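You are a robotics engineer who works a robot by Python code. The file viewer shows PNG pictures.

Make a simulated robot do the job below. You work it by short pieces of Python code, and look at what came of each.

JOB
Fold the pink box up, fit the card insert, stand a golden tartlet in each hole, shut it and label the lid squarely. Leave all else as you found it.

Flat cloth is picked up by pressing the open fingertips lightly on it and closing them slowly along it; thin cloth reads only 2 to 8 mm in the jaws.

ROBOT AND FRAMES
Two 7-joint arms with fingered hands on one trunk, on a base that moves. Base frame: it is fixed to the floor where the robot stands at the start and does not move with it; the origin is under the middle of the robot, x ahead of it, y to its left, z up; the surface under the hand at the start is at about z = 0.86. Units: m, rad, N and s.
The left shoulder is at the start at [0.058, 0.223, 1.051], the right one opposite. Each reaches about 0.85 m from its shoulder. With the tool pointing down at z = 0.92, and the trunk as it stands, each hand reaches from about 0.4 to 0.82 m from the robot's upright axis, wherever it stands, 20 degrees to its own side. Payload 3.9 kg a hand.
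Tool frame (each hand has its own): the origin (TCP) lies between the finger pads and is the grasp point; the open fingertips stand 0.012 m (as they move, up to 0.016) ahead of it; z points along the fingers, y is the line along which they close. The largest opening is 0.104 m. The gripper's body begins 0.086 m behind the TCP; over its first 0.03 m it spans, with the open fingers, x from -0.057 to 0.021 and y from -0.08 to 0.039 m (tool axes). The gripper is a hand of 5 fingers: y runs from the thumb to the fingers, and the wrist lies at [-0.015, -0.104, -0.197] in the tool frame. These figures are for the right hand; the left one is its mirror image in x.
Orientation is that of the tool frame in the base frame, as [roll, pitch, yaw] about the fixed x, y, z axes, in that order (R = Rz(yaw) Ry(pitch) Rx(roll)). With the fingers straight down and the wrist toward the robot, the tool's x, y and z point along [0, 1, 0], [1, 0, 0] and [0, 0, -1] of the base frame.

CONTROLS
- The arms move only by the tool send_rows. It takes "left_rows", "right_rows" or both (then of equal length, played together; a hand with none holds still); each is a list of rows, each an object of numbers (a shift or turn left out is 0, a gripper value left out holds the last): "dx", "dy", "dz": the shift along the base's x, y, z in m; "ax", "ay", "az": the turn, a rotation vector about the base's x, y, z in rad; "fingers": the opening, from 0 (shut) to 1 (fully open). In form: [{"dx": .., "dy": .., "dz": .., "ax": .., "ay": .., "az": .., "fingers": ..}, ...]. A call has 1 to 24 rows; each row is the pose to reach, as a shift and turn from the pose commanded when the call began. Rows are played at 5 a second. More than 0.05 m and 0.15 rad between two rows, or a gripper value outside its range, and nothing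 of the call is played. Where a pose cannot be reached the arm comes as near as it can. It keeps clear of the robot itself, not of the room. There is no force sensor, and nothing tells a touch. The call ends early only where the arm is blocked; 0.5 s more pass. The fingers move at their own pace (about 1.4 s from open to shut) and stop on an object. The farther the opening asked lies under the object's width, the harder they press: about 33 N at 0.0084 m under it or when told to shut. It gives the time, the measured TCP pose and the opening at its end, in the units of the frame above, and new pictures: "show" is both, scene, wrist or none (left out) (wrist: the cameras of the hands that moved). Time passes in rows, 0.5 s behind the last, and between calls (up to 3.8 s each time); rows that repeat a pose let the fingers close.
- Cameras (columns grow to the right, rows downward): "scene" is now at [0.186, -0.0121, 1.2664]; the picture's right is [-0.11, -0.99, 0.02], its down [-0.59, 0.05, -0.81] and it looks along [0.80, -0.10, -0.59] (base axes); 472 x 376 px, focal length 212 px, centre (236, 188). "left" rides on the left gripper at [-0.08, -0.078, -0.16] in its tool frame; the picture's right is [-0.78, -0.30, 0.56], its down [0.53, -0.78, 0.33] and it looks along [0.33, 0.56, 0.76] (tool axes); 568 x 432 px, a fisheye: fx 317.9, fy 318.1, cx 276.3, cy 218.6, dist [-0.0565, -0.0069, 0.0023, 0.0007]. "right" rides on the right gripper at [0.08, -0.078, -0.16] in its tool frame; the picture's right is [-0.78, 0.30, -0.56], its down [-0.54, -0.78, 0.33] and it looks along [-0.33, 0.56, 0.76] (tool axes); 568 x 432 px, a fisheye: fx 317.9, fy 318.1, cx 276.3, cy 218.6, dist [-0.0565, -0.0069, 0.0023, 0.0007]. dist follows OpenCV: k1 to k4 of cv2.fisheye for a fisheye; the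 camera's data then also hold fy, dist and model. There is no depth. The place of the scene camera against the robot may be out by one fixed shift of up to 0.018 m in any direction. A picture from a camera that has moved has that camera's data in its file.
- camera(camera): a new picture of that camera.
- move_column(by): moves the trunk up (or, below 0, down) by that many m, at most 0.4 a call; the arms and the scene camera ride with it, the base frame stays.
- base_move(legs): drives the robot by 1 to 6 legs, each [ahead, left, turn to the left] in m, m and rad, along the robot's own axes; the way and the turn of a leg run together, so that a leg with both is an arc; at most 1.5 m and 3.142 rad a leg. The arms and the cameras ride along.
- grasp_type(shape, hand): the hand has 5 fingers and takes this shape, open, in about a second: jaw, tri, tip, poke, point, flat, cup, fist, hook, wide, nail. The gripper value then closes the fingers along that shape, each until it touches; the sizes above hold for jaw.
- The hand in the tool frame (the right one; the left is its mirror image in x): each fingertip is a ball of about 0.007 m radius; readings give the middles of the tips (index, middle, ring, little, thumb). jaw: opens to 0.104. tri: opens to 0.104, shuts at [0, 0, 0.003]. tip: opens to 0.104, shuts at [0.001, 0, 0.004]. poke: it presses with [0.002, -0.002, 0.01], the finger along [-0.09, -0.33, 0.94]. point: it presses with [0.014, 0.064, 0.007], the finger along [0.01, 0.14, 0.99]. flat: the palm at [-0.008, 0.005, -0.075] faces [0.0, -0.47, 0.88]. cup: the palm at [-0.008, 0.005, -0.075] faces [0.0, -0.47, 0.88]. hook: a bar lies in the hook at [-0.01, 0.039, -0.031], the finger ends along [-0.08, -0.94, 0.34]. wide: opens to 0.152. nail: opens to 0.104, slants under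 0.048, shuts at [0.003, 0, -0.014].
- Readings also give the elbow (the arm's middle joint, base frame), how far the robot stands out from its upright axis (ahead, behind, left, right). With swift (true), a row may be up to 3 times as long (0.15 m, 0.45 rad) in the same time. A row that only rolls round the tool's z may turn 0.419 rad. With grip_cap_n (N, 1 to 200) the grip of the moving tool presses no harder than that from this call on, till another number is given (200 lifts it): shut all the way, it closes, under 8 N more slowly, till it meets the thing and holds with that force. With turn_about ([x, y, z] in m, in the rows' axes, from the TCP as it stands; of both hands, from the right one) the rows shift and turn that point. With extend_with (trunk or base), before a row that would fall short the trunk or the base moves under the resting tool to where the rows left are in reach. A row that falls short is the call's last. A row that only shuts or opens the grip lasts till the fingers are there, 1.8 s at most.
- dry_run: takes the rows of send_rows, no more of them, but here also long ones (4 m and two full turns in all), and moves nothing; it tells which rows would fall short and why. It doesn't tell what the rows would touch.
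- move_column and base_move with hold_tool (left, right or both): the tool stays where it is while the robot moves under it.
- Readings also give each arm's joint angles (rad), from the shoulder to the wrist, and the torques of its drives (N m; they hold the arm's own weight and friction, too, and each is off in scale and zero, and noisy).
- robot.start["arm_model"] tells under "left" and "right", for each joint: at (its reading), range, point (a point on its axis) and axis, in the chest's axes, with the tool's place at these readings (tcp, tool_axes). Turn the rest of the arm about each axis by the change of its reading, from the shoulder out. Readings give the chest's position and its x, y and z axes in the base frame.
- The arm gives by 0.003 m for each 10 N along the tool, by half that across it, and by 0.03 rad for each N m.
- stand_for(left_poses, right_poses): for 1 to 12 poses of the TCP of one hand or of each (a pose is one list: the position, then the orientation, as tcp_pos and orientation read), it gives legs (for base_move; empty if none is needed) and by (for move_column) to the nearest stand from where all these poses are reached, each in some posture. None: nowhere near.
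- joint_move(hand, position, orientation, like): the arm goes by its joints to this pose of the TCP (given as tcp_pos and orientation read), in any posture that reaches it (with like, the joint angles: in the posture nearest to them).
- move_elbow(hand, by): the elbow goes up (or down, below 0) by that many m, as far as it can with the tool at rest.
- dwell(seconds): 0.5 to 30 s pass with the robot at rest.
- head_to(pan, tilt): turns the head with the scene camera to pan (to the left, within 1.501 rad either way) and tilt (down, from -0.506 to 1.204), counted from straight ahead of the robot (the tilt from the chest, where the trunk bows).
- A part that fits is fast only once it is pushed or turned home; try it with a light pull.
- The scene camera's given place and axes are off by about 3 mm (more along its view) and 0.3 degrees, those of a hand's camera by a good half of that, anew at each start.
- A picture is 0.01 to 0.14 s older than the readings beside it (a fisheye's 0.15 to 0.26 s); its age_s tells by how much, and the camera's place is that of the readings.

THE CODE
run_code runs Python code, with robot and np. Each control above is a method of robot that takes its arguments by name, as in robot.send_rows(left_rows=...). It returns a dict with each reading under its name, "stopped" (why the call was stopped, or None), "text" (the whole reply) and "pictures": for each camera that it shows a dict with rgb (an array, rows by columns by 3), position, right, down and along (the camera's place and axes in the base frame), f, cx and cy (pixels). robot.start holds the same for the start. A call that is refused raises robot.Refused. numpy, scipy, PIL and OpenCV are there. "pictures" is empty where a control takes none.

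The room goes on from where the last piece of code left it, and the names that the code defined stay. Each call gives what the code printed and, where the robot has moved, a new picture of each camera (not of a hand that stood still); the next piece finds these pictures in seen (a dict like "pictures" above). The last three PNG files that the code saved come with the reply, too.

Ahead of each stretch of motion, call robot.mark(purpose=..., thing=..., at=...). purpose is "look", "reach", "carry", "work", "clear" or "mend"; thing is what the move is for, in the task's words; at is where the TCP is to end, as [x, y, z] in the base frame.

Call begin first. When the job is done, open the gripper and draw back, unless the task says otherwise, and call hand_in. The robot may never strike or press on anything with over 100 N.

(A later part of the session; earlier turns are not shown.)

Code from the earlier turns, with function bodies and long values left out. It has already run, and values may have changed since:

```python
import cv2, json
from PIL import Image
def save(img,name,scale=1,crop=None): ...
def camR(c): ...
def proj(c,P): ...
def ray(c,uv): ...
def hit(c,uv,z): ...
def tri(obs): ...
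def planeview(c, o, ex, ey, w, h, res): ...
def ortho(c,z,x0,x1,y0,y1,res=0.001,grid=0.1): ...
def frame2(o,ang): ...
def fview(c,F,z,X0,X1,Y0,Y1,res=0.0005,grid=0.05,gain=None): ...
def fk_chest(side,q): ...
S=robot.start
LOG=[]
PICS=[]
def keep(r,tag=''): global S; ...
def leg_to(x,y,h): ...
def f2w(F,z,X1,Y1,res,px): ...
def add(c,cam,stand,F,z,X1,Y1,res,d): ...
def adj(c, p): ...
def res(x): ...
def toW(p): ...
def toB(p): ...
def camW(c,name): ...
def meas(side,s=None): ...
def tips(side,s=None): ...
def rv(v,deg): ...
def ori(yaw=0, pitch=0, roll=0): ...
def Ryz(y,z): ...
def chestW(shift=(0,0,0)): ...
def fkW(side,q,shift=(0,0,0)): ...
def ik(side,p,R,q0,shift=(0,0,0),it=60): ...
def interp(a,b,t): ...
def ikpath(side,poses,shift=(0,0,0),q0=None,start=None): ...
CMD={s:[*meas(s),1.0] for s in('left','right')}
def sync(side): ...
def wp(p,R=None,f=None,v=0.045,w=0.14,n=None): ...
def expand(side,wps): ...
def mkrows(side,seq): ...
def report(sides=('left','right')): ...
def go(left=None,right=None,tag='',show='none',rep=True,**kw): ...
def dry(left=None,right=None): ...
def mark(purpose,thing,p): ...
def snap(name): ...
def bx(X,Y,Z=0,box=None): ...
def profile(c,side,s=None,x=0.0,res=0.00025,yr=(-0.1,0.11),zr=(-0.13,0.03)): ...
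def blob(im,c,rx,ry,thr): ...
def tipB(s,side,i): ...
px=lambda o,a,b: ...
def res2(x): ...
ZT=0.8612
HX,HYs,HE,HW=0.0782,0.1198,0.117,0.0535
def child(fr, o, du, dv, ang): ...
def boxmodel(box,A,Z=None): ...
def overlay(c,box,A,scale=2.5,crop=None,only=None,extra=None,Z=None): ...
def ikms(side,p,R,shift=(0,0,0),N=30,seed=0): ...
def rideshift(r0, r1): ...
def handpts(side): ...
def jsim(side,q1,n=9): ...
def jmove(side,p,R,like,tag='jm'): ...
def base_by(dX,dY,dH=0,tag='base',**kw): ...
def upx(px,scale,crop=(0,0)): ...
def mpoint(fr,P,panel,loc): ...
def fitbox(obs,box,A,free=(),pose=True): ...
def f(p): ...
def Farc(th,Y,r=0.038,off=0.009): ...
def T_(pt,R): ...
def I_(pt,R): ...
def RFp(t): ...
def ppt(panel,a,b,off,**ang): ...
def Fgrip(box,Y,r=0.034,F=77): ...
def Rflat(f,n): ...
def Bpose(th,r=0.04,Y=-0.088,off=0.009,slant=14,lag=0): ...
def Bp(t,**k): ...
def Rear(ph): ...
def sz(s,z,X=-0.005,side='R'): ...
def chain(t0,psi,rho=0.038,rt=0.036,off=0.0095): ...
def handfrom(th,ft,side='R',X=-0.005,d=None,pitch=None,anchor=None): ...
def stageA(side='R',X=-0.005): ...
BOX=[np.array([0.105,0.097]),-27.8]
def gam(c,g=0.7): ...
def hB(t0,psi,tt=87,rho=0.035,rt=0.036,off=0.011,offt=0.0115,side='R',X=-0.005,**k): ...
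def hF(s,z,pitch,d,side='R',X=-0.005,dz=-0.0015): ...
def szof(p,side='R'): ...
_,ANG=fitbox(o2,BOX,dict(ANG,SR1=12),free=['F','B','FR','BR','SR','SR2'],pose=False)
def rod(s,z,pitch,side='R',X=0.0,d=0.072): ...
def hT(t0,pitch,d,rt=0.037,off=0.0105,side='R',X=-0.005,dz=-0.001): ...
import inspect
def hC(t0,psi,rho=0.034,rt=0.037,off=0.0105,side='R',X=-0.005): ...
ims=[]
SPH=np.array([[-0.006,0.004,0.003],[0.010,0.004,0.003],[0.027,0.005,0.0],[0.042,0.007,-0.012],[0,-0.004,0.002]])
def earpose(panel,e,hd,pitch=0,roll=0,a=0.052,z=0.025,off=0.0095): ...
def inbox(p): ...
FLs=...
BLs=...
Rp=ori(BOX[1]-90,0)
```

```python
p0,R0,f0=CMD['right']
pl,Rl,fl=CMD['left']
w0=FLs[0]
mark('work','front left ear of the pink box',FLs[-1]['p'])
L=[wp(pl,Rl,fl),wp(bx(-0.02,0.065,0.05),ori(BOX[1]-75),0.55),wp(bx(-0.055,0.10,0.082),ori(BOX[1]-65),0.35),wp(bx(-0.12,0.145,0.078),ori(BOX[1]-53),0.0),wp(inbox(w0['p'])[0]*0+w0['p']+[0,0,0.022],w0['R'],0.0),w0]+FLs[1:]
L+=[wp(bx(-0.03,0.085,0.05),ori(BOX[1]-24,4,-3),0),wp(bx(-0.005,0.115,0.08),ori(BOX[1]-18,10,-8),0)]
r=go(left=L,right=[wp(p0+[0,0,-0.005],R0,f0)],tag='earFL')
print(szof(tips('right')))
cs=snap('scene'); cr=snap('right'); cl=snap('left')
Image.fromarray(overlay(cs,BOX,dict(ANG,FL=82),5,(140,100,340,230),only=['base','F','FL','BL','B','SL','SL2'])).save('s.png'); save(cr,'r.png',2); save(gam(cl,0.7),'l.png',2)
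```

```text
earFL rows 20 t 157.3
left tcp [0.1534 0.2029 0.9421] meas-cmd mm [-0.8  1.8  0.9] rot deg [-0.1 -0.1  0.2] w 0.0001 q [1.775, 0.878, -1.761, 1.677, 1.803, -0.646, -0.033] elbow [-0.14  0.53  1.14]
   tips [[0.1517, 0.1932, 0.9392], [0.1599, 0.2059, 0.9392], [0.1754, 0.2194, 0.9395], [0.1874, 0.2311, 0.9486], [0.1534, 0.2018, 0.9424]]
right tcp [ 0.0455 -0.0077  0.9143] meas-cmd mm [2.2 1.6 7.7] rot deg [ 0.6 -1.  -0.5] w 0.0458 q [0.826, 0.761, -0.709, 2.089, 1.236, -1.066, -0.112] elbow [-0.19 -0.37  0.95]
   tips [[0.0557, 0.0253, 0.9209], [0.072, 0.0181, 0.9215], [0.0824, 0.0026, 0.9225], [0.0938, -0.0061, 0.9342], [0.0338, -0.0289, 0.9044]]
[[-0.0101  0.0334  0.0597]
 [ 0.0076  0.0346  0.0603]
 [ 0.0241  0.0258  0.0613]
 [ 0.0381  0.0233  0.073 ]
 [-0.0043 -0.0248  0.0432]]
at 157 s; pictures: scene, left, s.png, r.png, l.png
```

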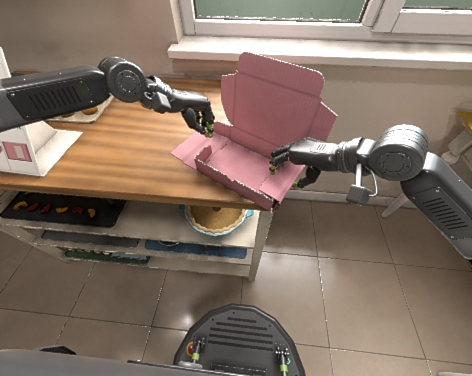

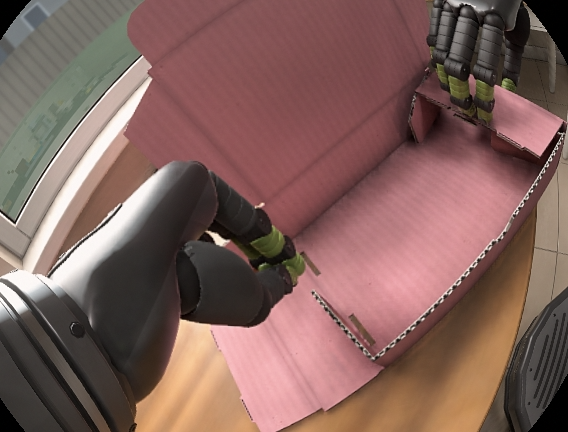

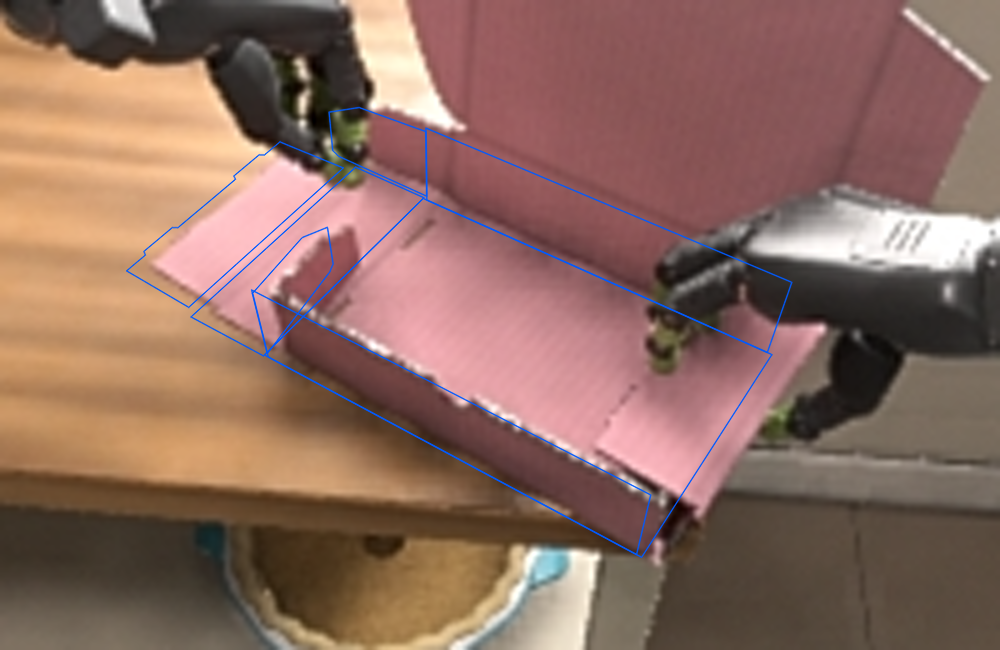

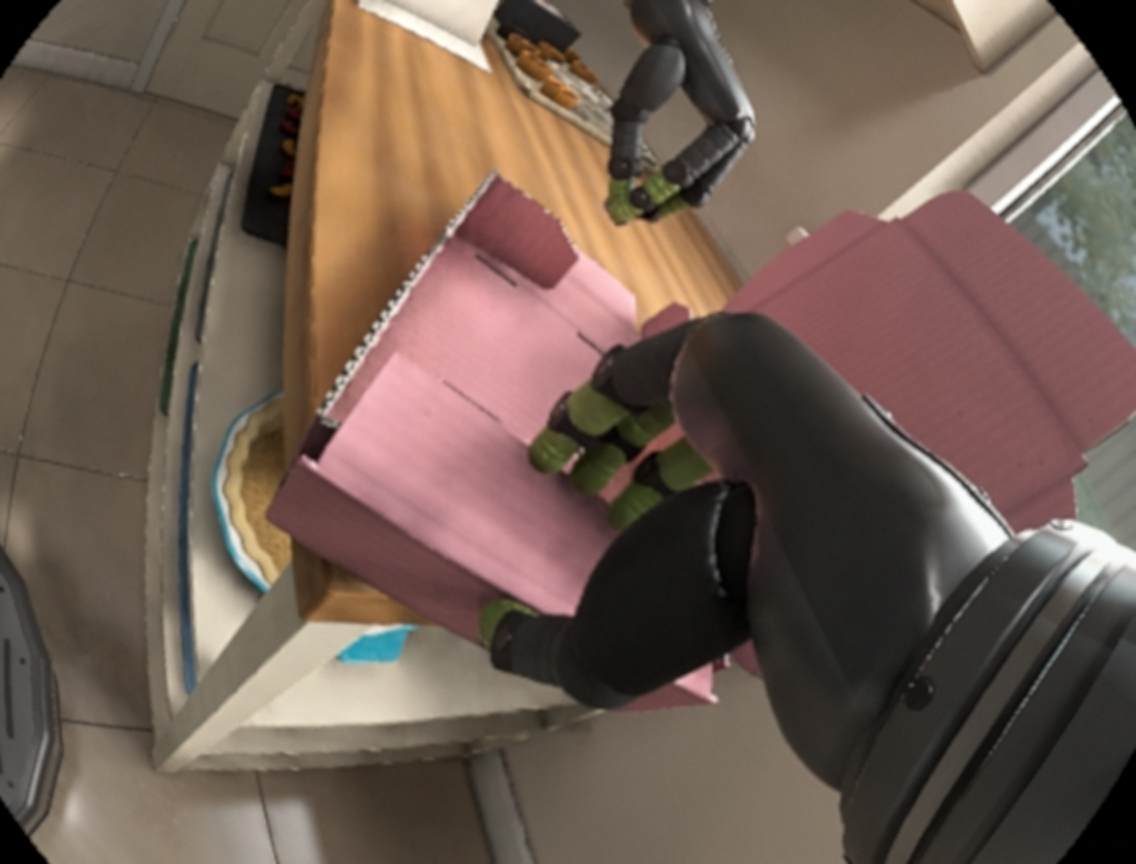

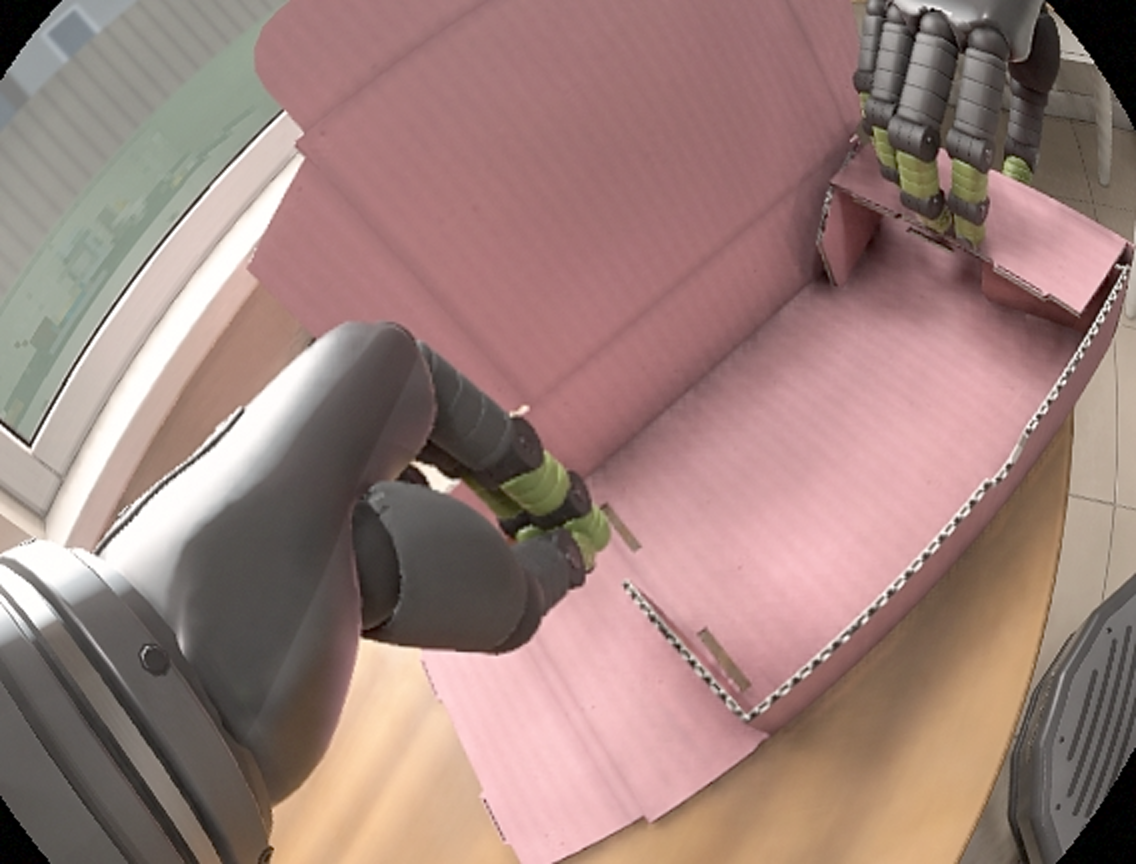

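```python
obs=[(cl,'slot2',None,upx((724,659),2)),(cl,'slot0',None,upx((622,527),2)),(cl,'slot1',None,upx((929,238),2)),(cr,'slot2',None,upx((496,270),2)),(cs,'slot0',None,upx((417,233),5,(140,100))),
(cl,'F',(HW,HE),upx((750,718),2)),(cl,'FL',3,upx((627,584),2)),(cl,'BR',2,upx((836,286),2)),(cl,'BR',3,upx((819,242),2)),(cl,'FR',2,upx((984,294),2)),(cl,'SR2',1,upx((1078,316),2)),(cl,'SR2',10,upx((832,181),2)),(cr,'SR',(0.0543,-0.079),upx((300,458),2)),(cl,'L',(0.152,0.1082),upx((301,147),2))]
ANG['FL']=85
b,a=fitbox(obs,BOX,ANG,free=('F','B','FL','BR','FR','SR','SR1','L'))
Image.fromarray(overlay(gam(cl,0.7),b,a,2.5)).save('o.png')
```

```text
fit [array([0.1042, 0.0873]), np.float64(-28.594878667870333)] {'F': 87.6, 'B': 87.0, 'FL': 84.9, 'BR': 163.2, 'FR': 114.8, 'SR': 76.8, 'SR1': 61.8, 'L': 8.0} res [2.4 0.9 2.4 2.7 0.6 0.2 2.4 0.8 0.9 1.5 3.7 1.9 0.8 2.1]
at 157 s; pictures: o.png
```

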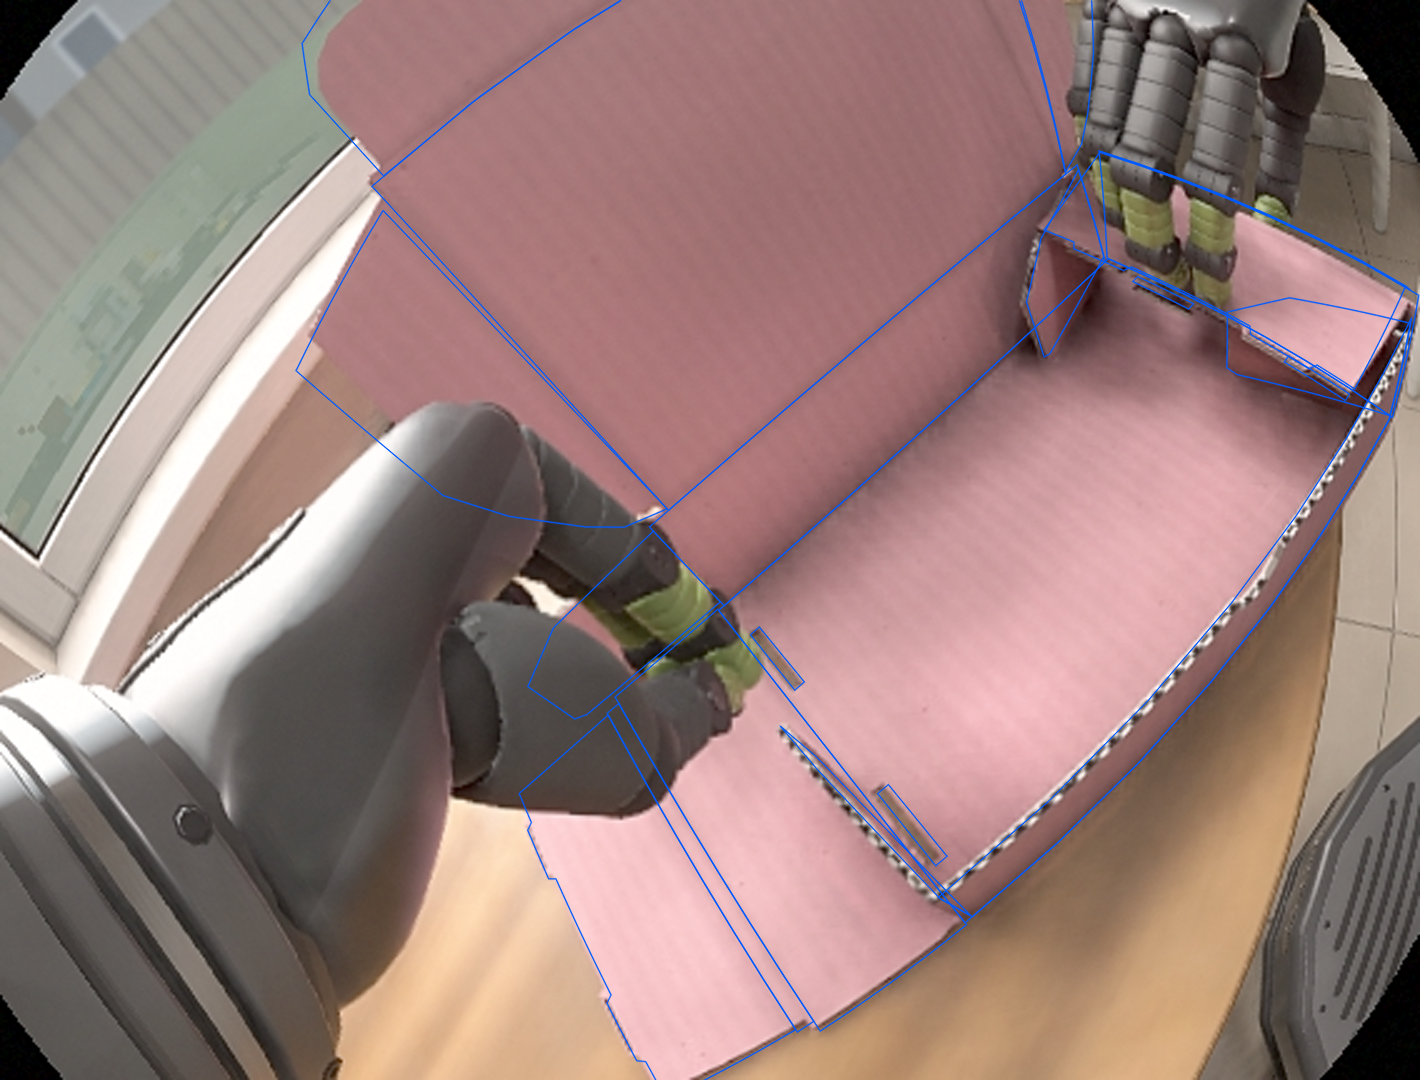

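```python
BOX[0],BOX[1]=b[0],float(b[1]); ANG.update({k:float(v) for k,v in a.items()})
BLs=[earpose('BL',e,h,p,r_,a=aa) for e,h,p,r_,aa in ((-12,-8,18,-16,0.063),(15,-8,18,-16,0.06),(45,-10,18,-13,0.057),(75,-12,20,-10,0.055),(105,-14,22,-6,0.054),(130,-16,24,-3,0.053),(148,-17,26,0,0.053),(161,-17,27,0,0.053))]
w0=BLs[0]
mark('work','back left ear of the pink box',BLs[-1]['p'])
Rp=ori(BOX[1]-90,-5)
L=[wp(bx(0.04,0.172,0.08),w0['R'],0),wp(bx(0.095,0.174,0.072),w0['R'],0),wp(w0['p']+[0,0,0.015],w0['R'],0),w0]+BLs[1:]
L+=[wp(bx(0.028,0.075,0.05),ori(BOX[1]-22,22,0),0),wp(bx(0.005,0.105,0.078),ori(BOX[1]-35,14,0),0.05),wp(bx(-0.002,0.121,0.07),Rp,0.36)]
r=go(left=L,tag='earBL')
print(szof(tips('right')))
cs=snap('scene'); cr=snap('right'); cl=snap('left')
ANG['BL']=85
Image.fromarray(overlay(cs,BOX,ANG,5,(140,100,340,230),only=['base','F','FL','BL','B','SL','SL2'])).save('s.png'); save(cr,'r.png',2); save(gam(cl,0.7),'l.png',2.5)
```

```text
earBL rows 24 t 163.3
left tcp [0.161  0.1956 0.9326] meas-cmd mm [0.6 1.2 1.4] rot deg [-0.2 -0.1  0.1] w 0.0358 q [1.733, 0.414, -1.684, 0.951, 2.239, -1.529, -1.555] elbow [-0.06  0.4   1.15]
   tips [[0.1442, 0.177, 0.9266], [0.1587, 0.1687, 0.9272], [0.1721, 0.1599, 0.9304], [0.1835, 0.1504, 0.9424], [0.1741, 0.22, 0.9315]]
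[[-0.013   0.0421  0.0595]
 [ 0.0047  0.0437  0.0601]
 [ 0.0214  0.0351  0.0611]
 [ 0.0355  0.0329  0.0727]
 [-0.0062 -0.0159  0.043 ]]
at 163 s; pictures: scene, left, s.png, r.png, l.png
```

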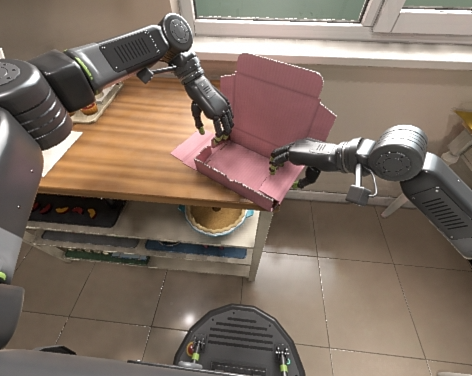

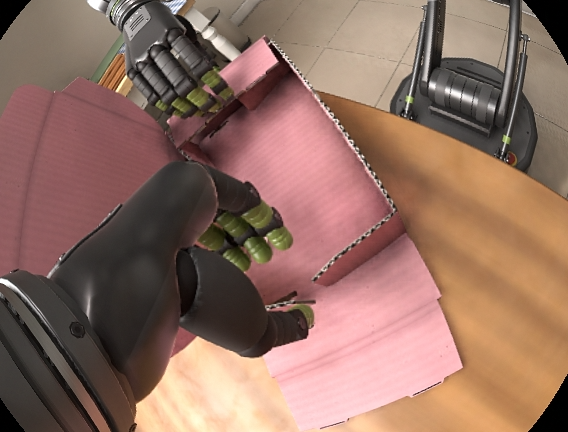

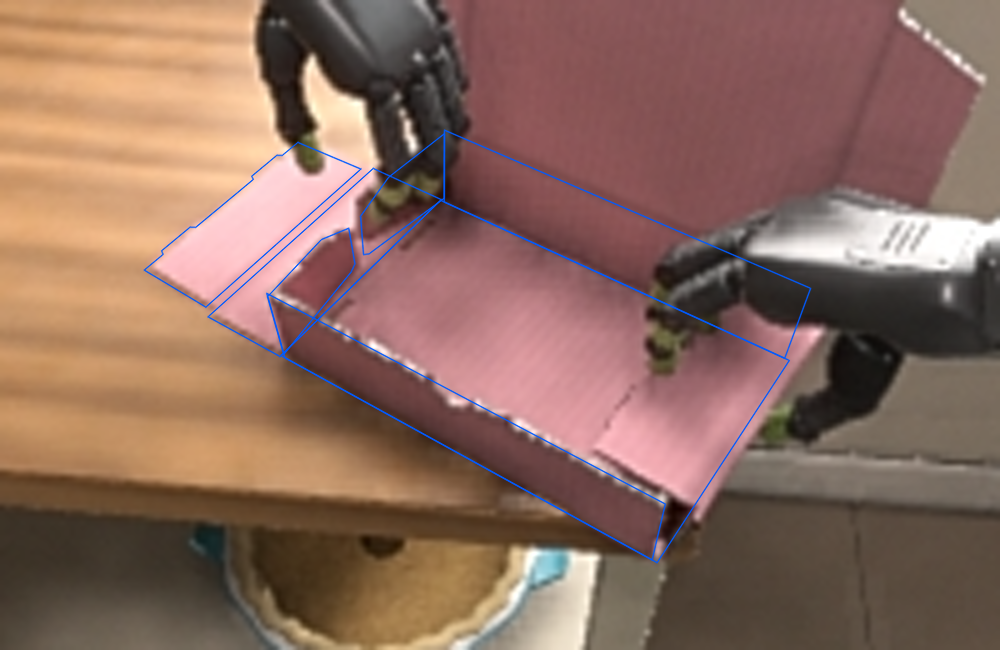

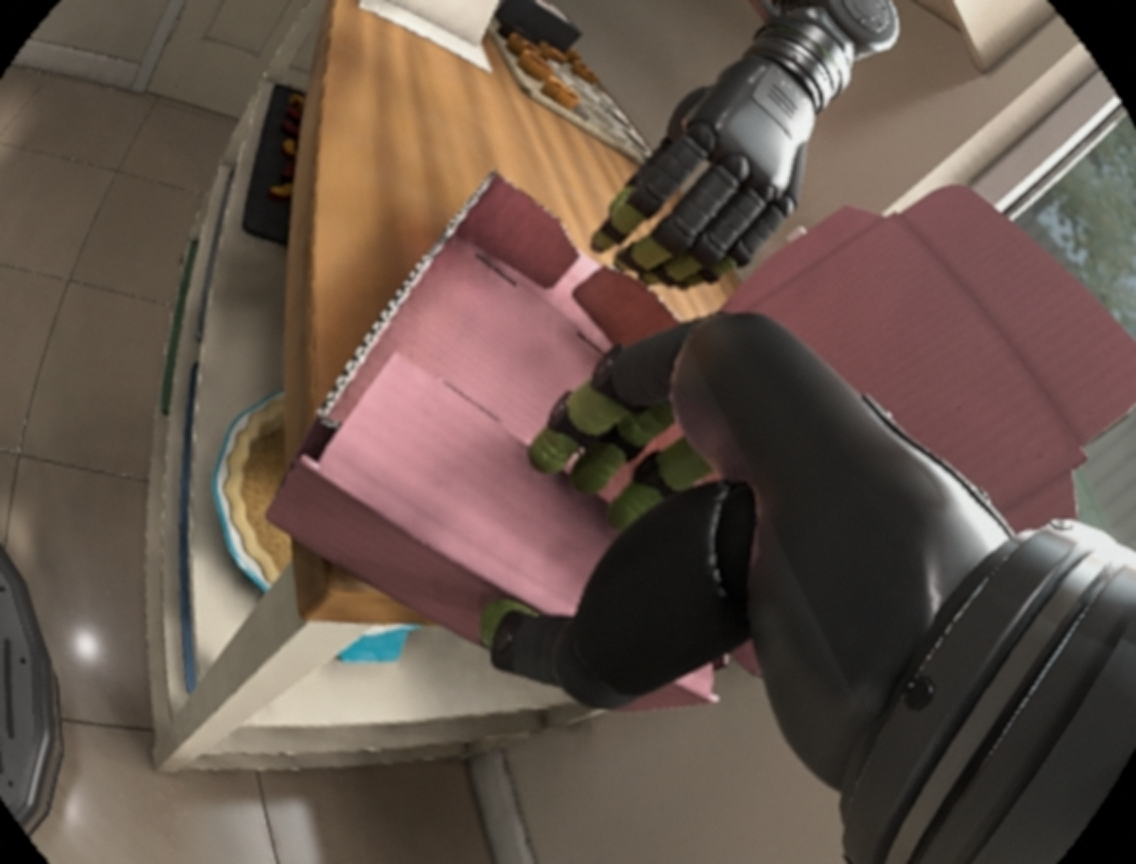

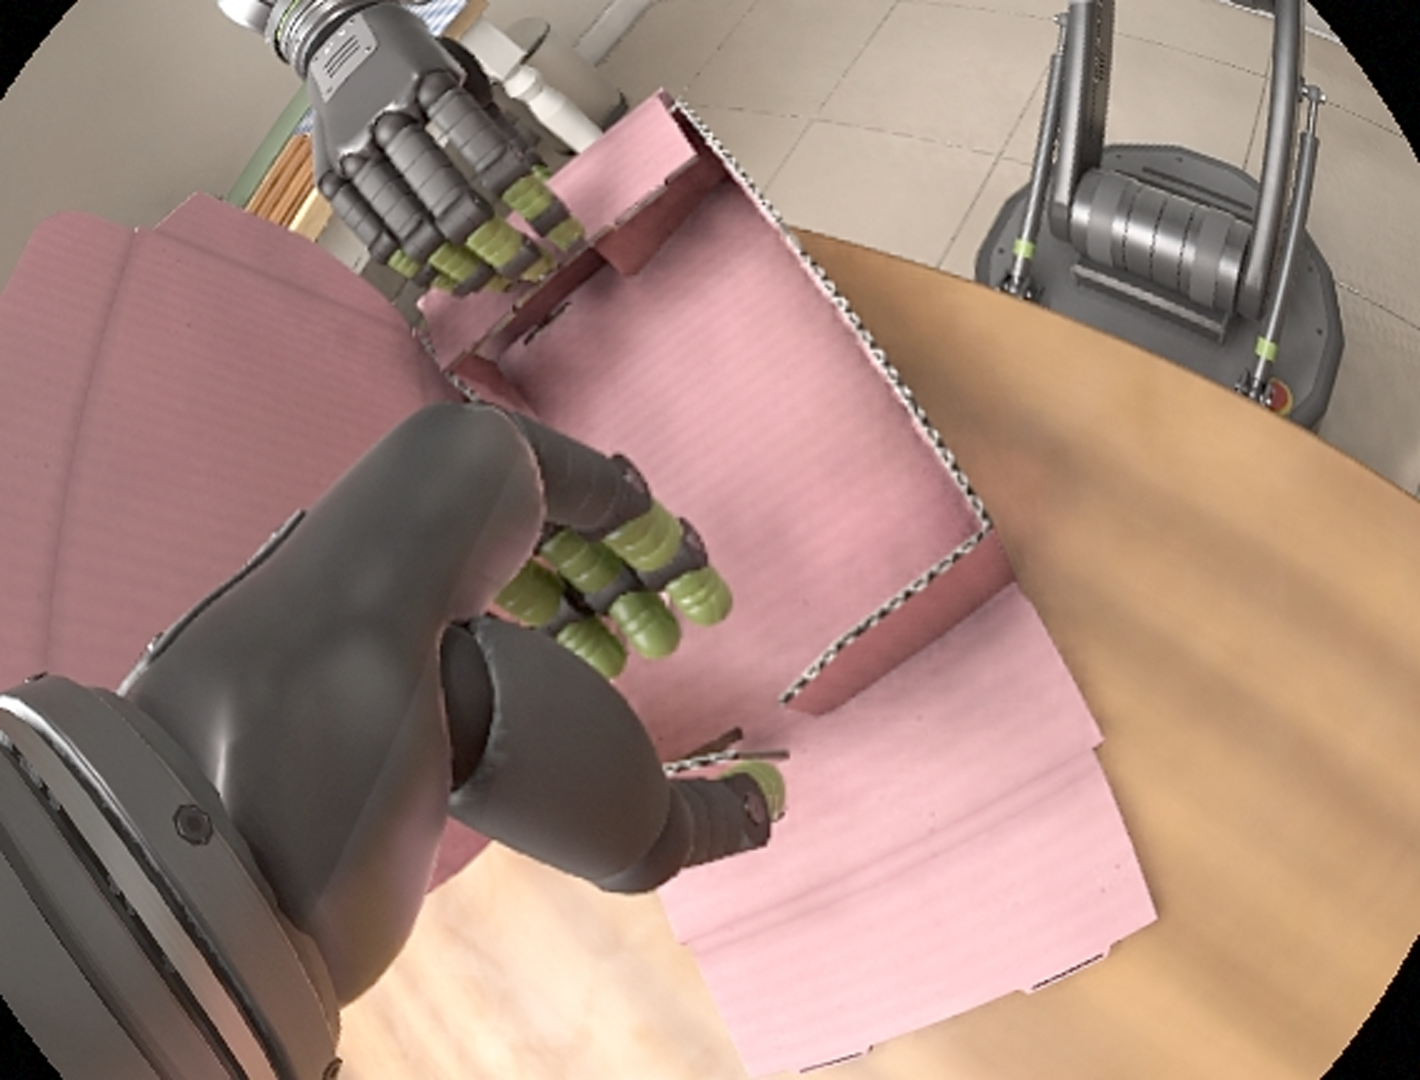

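```python
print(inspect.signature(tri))
save(gam(cl,0.7),'l.png',8,(260,240,360,330)); save(gam(cr,0.7),'r.png',8,(240,100,350,190))
obs=[(cl,'slot1',None,upx((549,322),2.5)),(cr,'slot2',None,upx((496,270),2)),(cs,'slot0',None,upx((417,233),5,(140,100))),
(cl,'F',(HW,HE),upx((988,526),2.5)),(cl,'F',(HW,-HE),upx((674,102),2.5)),(cl,'FL',3,upx((784,700),2.5)),(cl,'FL',2,upx((812,714),2.5)),(cl,'BL',3,upx((745,753),2.5)),(cl,'BL',2,upx((786,754),2.5)),
(cr,'FL',3,upx((578,256),2)),(cr,'FL',2,upx((555,286),2)),(cr,'BL',3,upx((602,267),2)),(cr,'BL',2,upx((574,294),2)),(cl,'SL',(0.0543,-0.079),upx((1103,741),2.5)),(cl,'SL2',1,upx((1157,917),2.5)),(cl,'SL',(0,-0.079),upx((1016,583),2.5))]
b,a=fitbox(obs,BOX,ANG,free=('F','B','FL','BL'))
P,_=boxmodel(b,a); print(inbox(P['FL'][2:4]),inbox(P['BL'][2:4]))
Image.fromarray(overlay(gam(cl,0.7),b,a,2.5)).save('o.png')
```

```text
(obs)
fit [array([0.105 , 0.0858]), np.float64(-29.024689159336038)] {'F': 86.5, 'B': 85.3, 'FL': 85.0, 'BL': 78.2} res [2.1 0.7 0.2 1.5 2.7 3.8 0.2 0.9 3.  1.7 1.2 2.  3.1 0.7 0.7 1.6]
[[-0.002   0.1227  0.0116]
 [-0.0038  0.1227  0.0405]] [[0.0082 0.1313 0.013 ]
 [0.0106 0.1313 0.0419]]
at 163 s; pictures: l.png, r.png, o.png
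```

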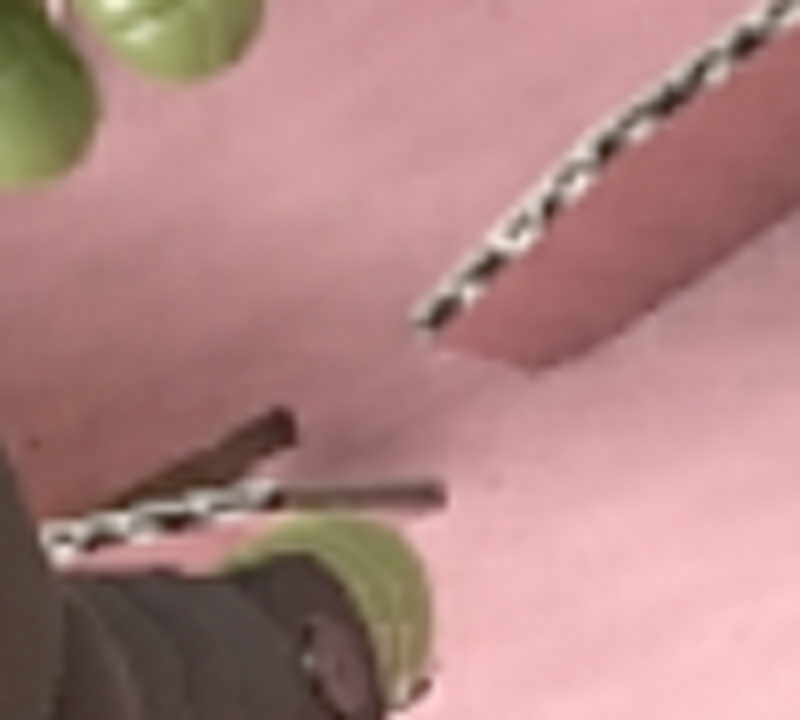

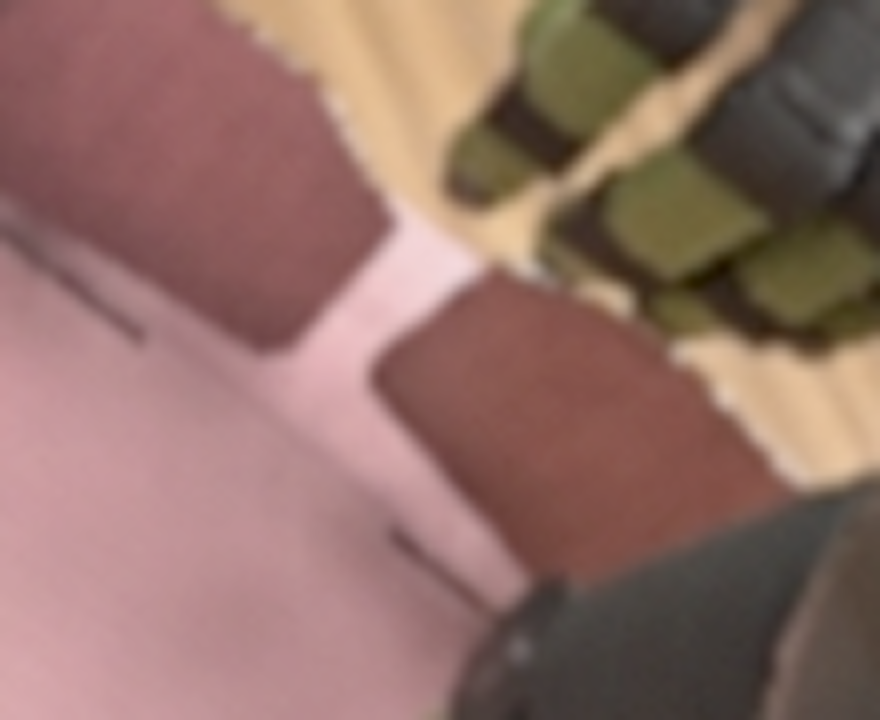

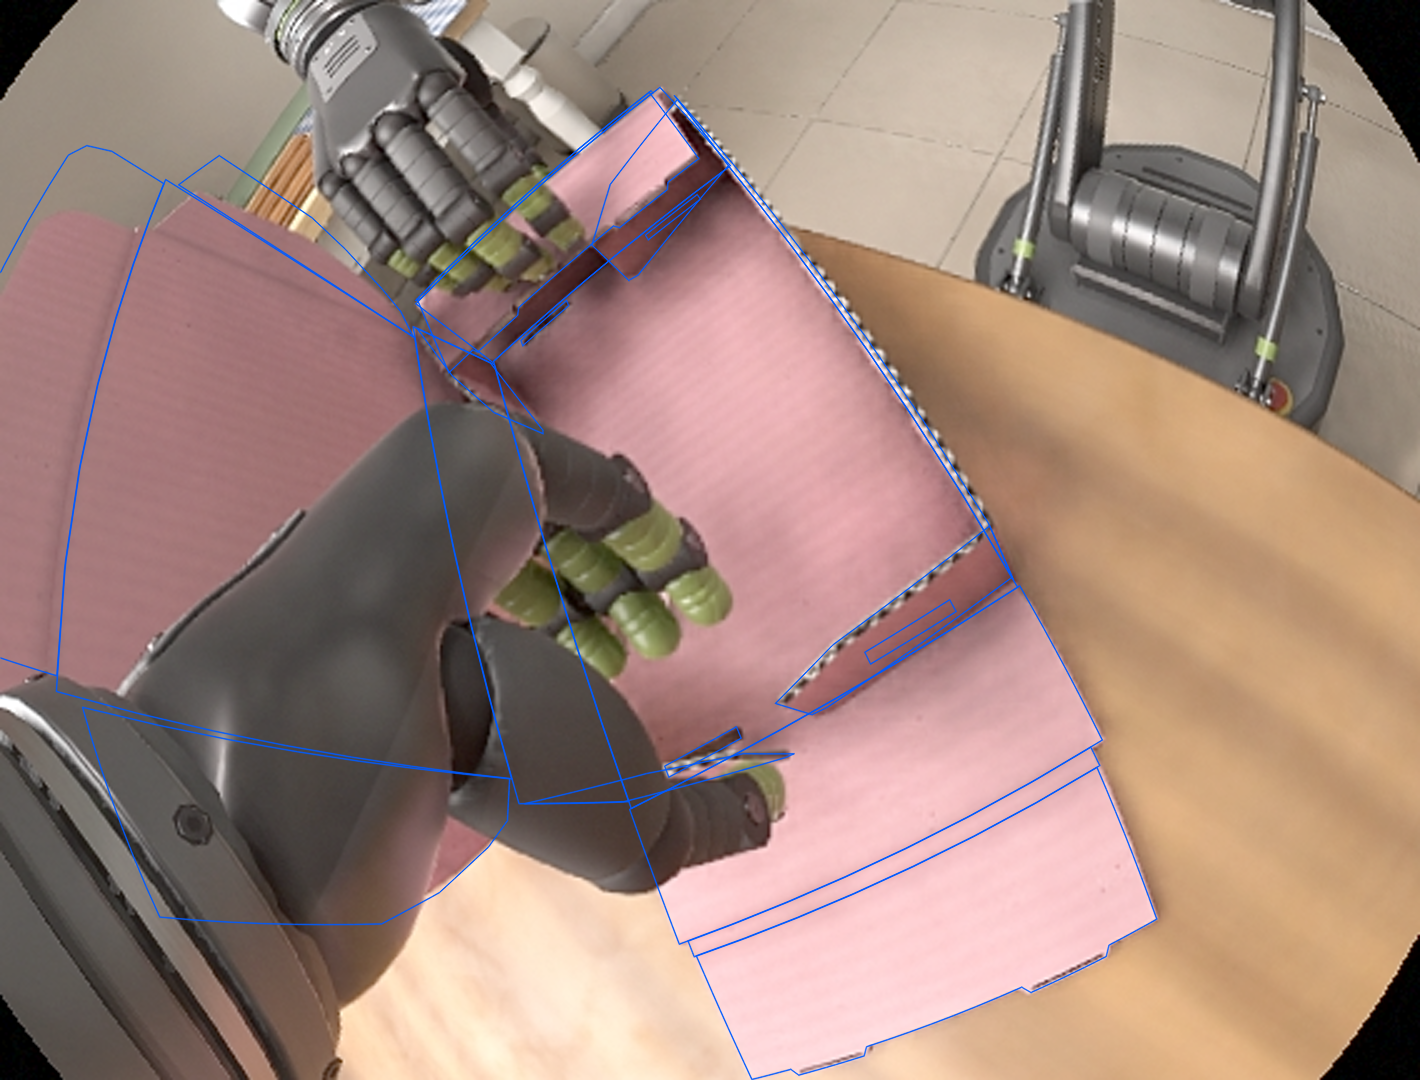

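```python
BOX[0],BOX[1]=b[0],float(b[1]); ANG.update({k:float(v) for k,v in a.items()})
ikpath('left',[(bx(-0.01,0.15,0.07),ori(BOX[1]-90,-20)),(bx(-0.01,0.15,0.05),ori(BOX[1]-90,-20))])
mark('reach','left ears of the pink box',bx(-0.01,0.15,0.05))
r=keep(robot.grasp_type(shape='hook',hand='left'),'hook'); CMD['left'][2]=1.0
print(S['left_fingertips'],S['left_width']); print(inbox(tips('left')))
cs=snap('scene'); cr=snap('right'); cl=snap('left')
save(cs,'s.png',7,(150,60,270,190)); save(gam(cr,0.7),'r.png',4,(220,0,440,200)); save(gam(cl,0.7),'l.png',2)
```

```text
left err 0.000 margin 0.48 q [ 1.81  0.41 -1.79  1.05  2.07 -1.48 -1.48] elbow [-0.06  0.4   1.17] wrist [0.2  0.24 1.15]
left err 0.000 margin 0.53 q [ 1.78  0.41 -1.8   1.05  2.06 -1.45 -1.49] elbow [-0.06  0.4   1.16] wrist [0.2  0.24 1.13]
[[-0.0081, 0.0351, -0.0145], [0.0094, 0.0399, -0.0076], [0.0289, 0.0333, -0.0147], [0.0471, 0.0253, -0.0281], [-0.0483, 0.0489, -0.0418]] 0.0399
[[-0.012   0.0869  0.0826]
 [ 0.0056  0.0829  0.0754]
 [ 0.025   0.0891  0.0831]
 [ 0.0431  0.0961  0.0972]
 [-0.0521  0.0704  0.1085]]
at 165 s; pictures: scene, left, s.png, r.png, l.png
```

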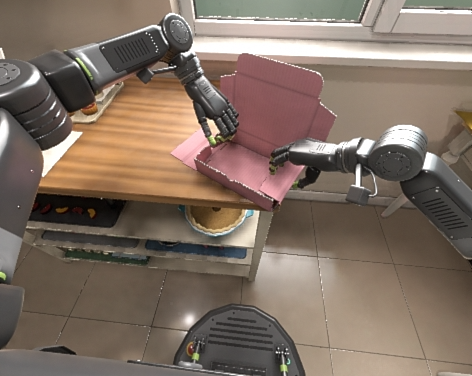

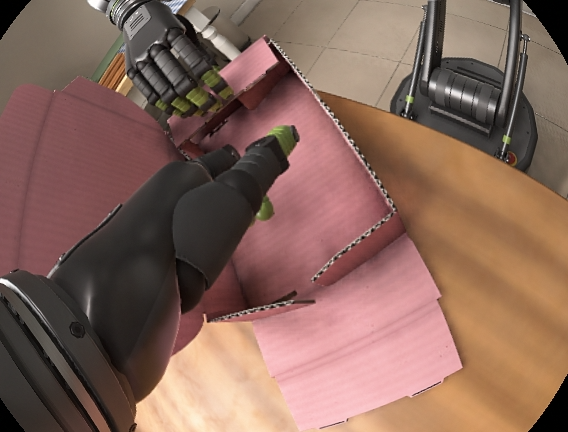

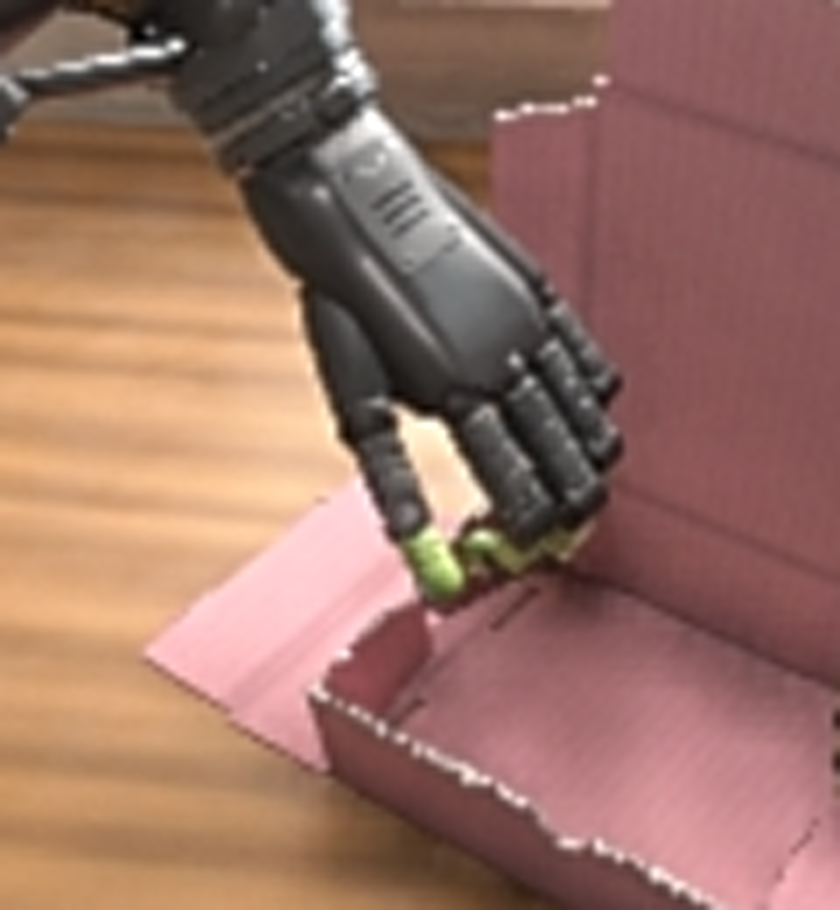

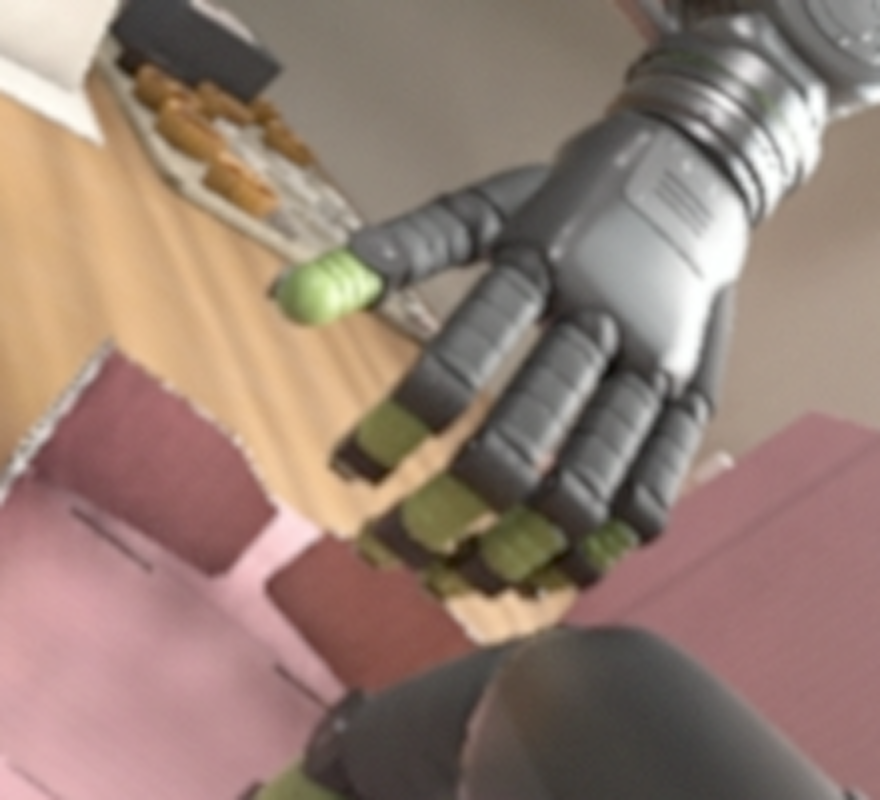

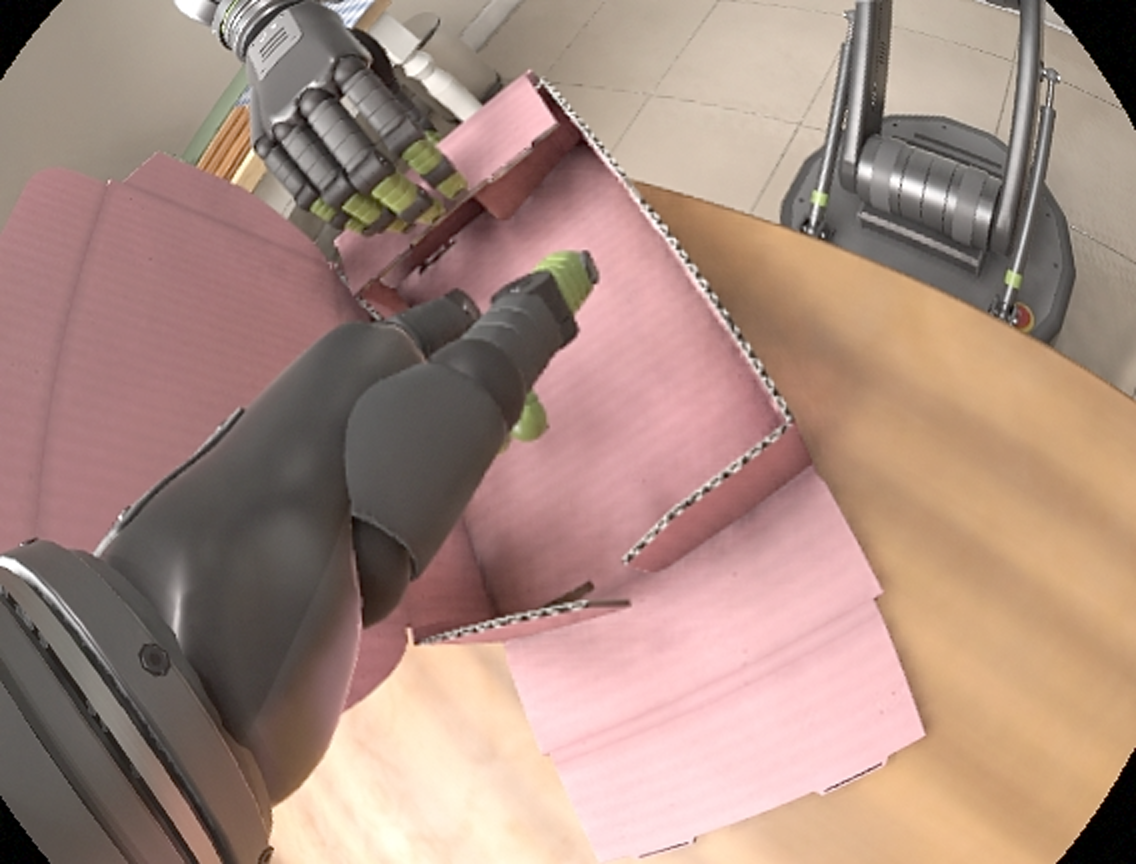

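```python
Rh=ori(BOX[1]-90,-20)
L=[wp(bx(-0.009,0.172,0.068),Rh,1.0,v=0.025),wp(bx(-0.009,0.174,0.055),Rh,1.0),wp(bx(-0.009,0.174,0.039),Rh,1.0,n=2)]
r=go(left=L,tag='Lears')
print(inbox(tips('left')))
cs=snap('scene'); cr=snap('right'); cl=snap('left')
save(cs,'s.png',6,(150,90,320,220)); save(gam(cr,0.7),'r.png',4,(140,50,400,270)); save(gam(cl,0.7),'l.png',2)
```

```text
Lears rows 6 t 166.6
left tcp [0.1788 0.2423 0.9084] meas-cmd mm [-2.8 -0.1  8.2] rot deg [-1.1  0.2  0.2] w 0.0397 q [1.749, 0.424, -1.775, 0.986, 2.053, -1.47, -1.557] elbow [-0.06  0.41  1.15]
   tips [[0.1548, 0.2148, 0.9139], [0.1691, 0.2031, 0.9064], [0.1873, 0.1998, 0.9144], [0.2046, 0.1936, 0.9308], [0.1063, 0.2151, 0.9311]]
[[-0.0191  0.1369  0.0527]
 [-0.0008  0.1336  0.0452]
 [ 0.0166  0.1396  0.0532]
 [ 0.0348  0.1425  0.0696]
 [-0.0616  0.1137  0.0699]]
at 167 s; pictures: scene, left, s.png, r.png, l.png
```

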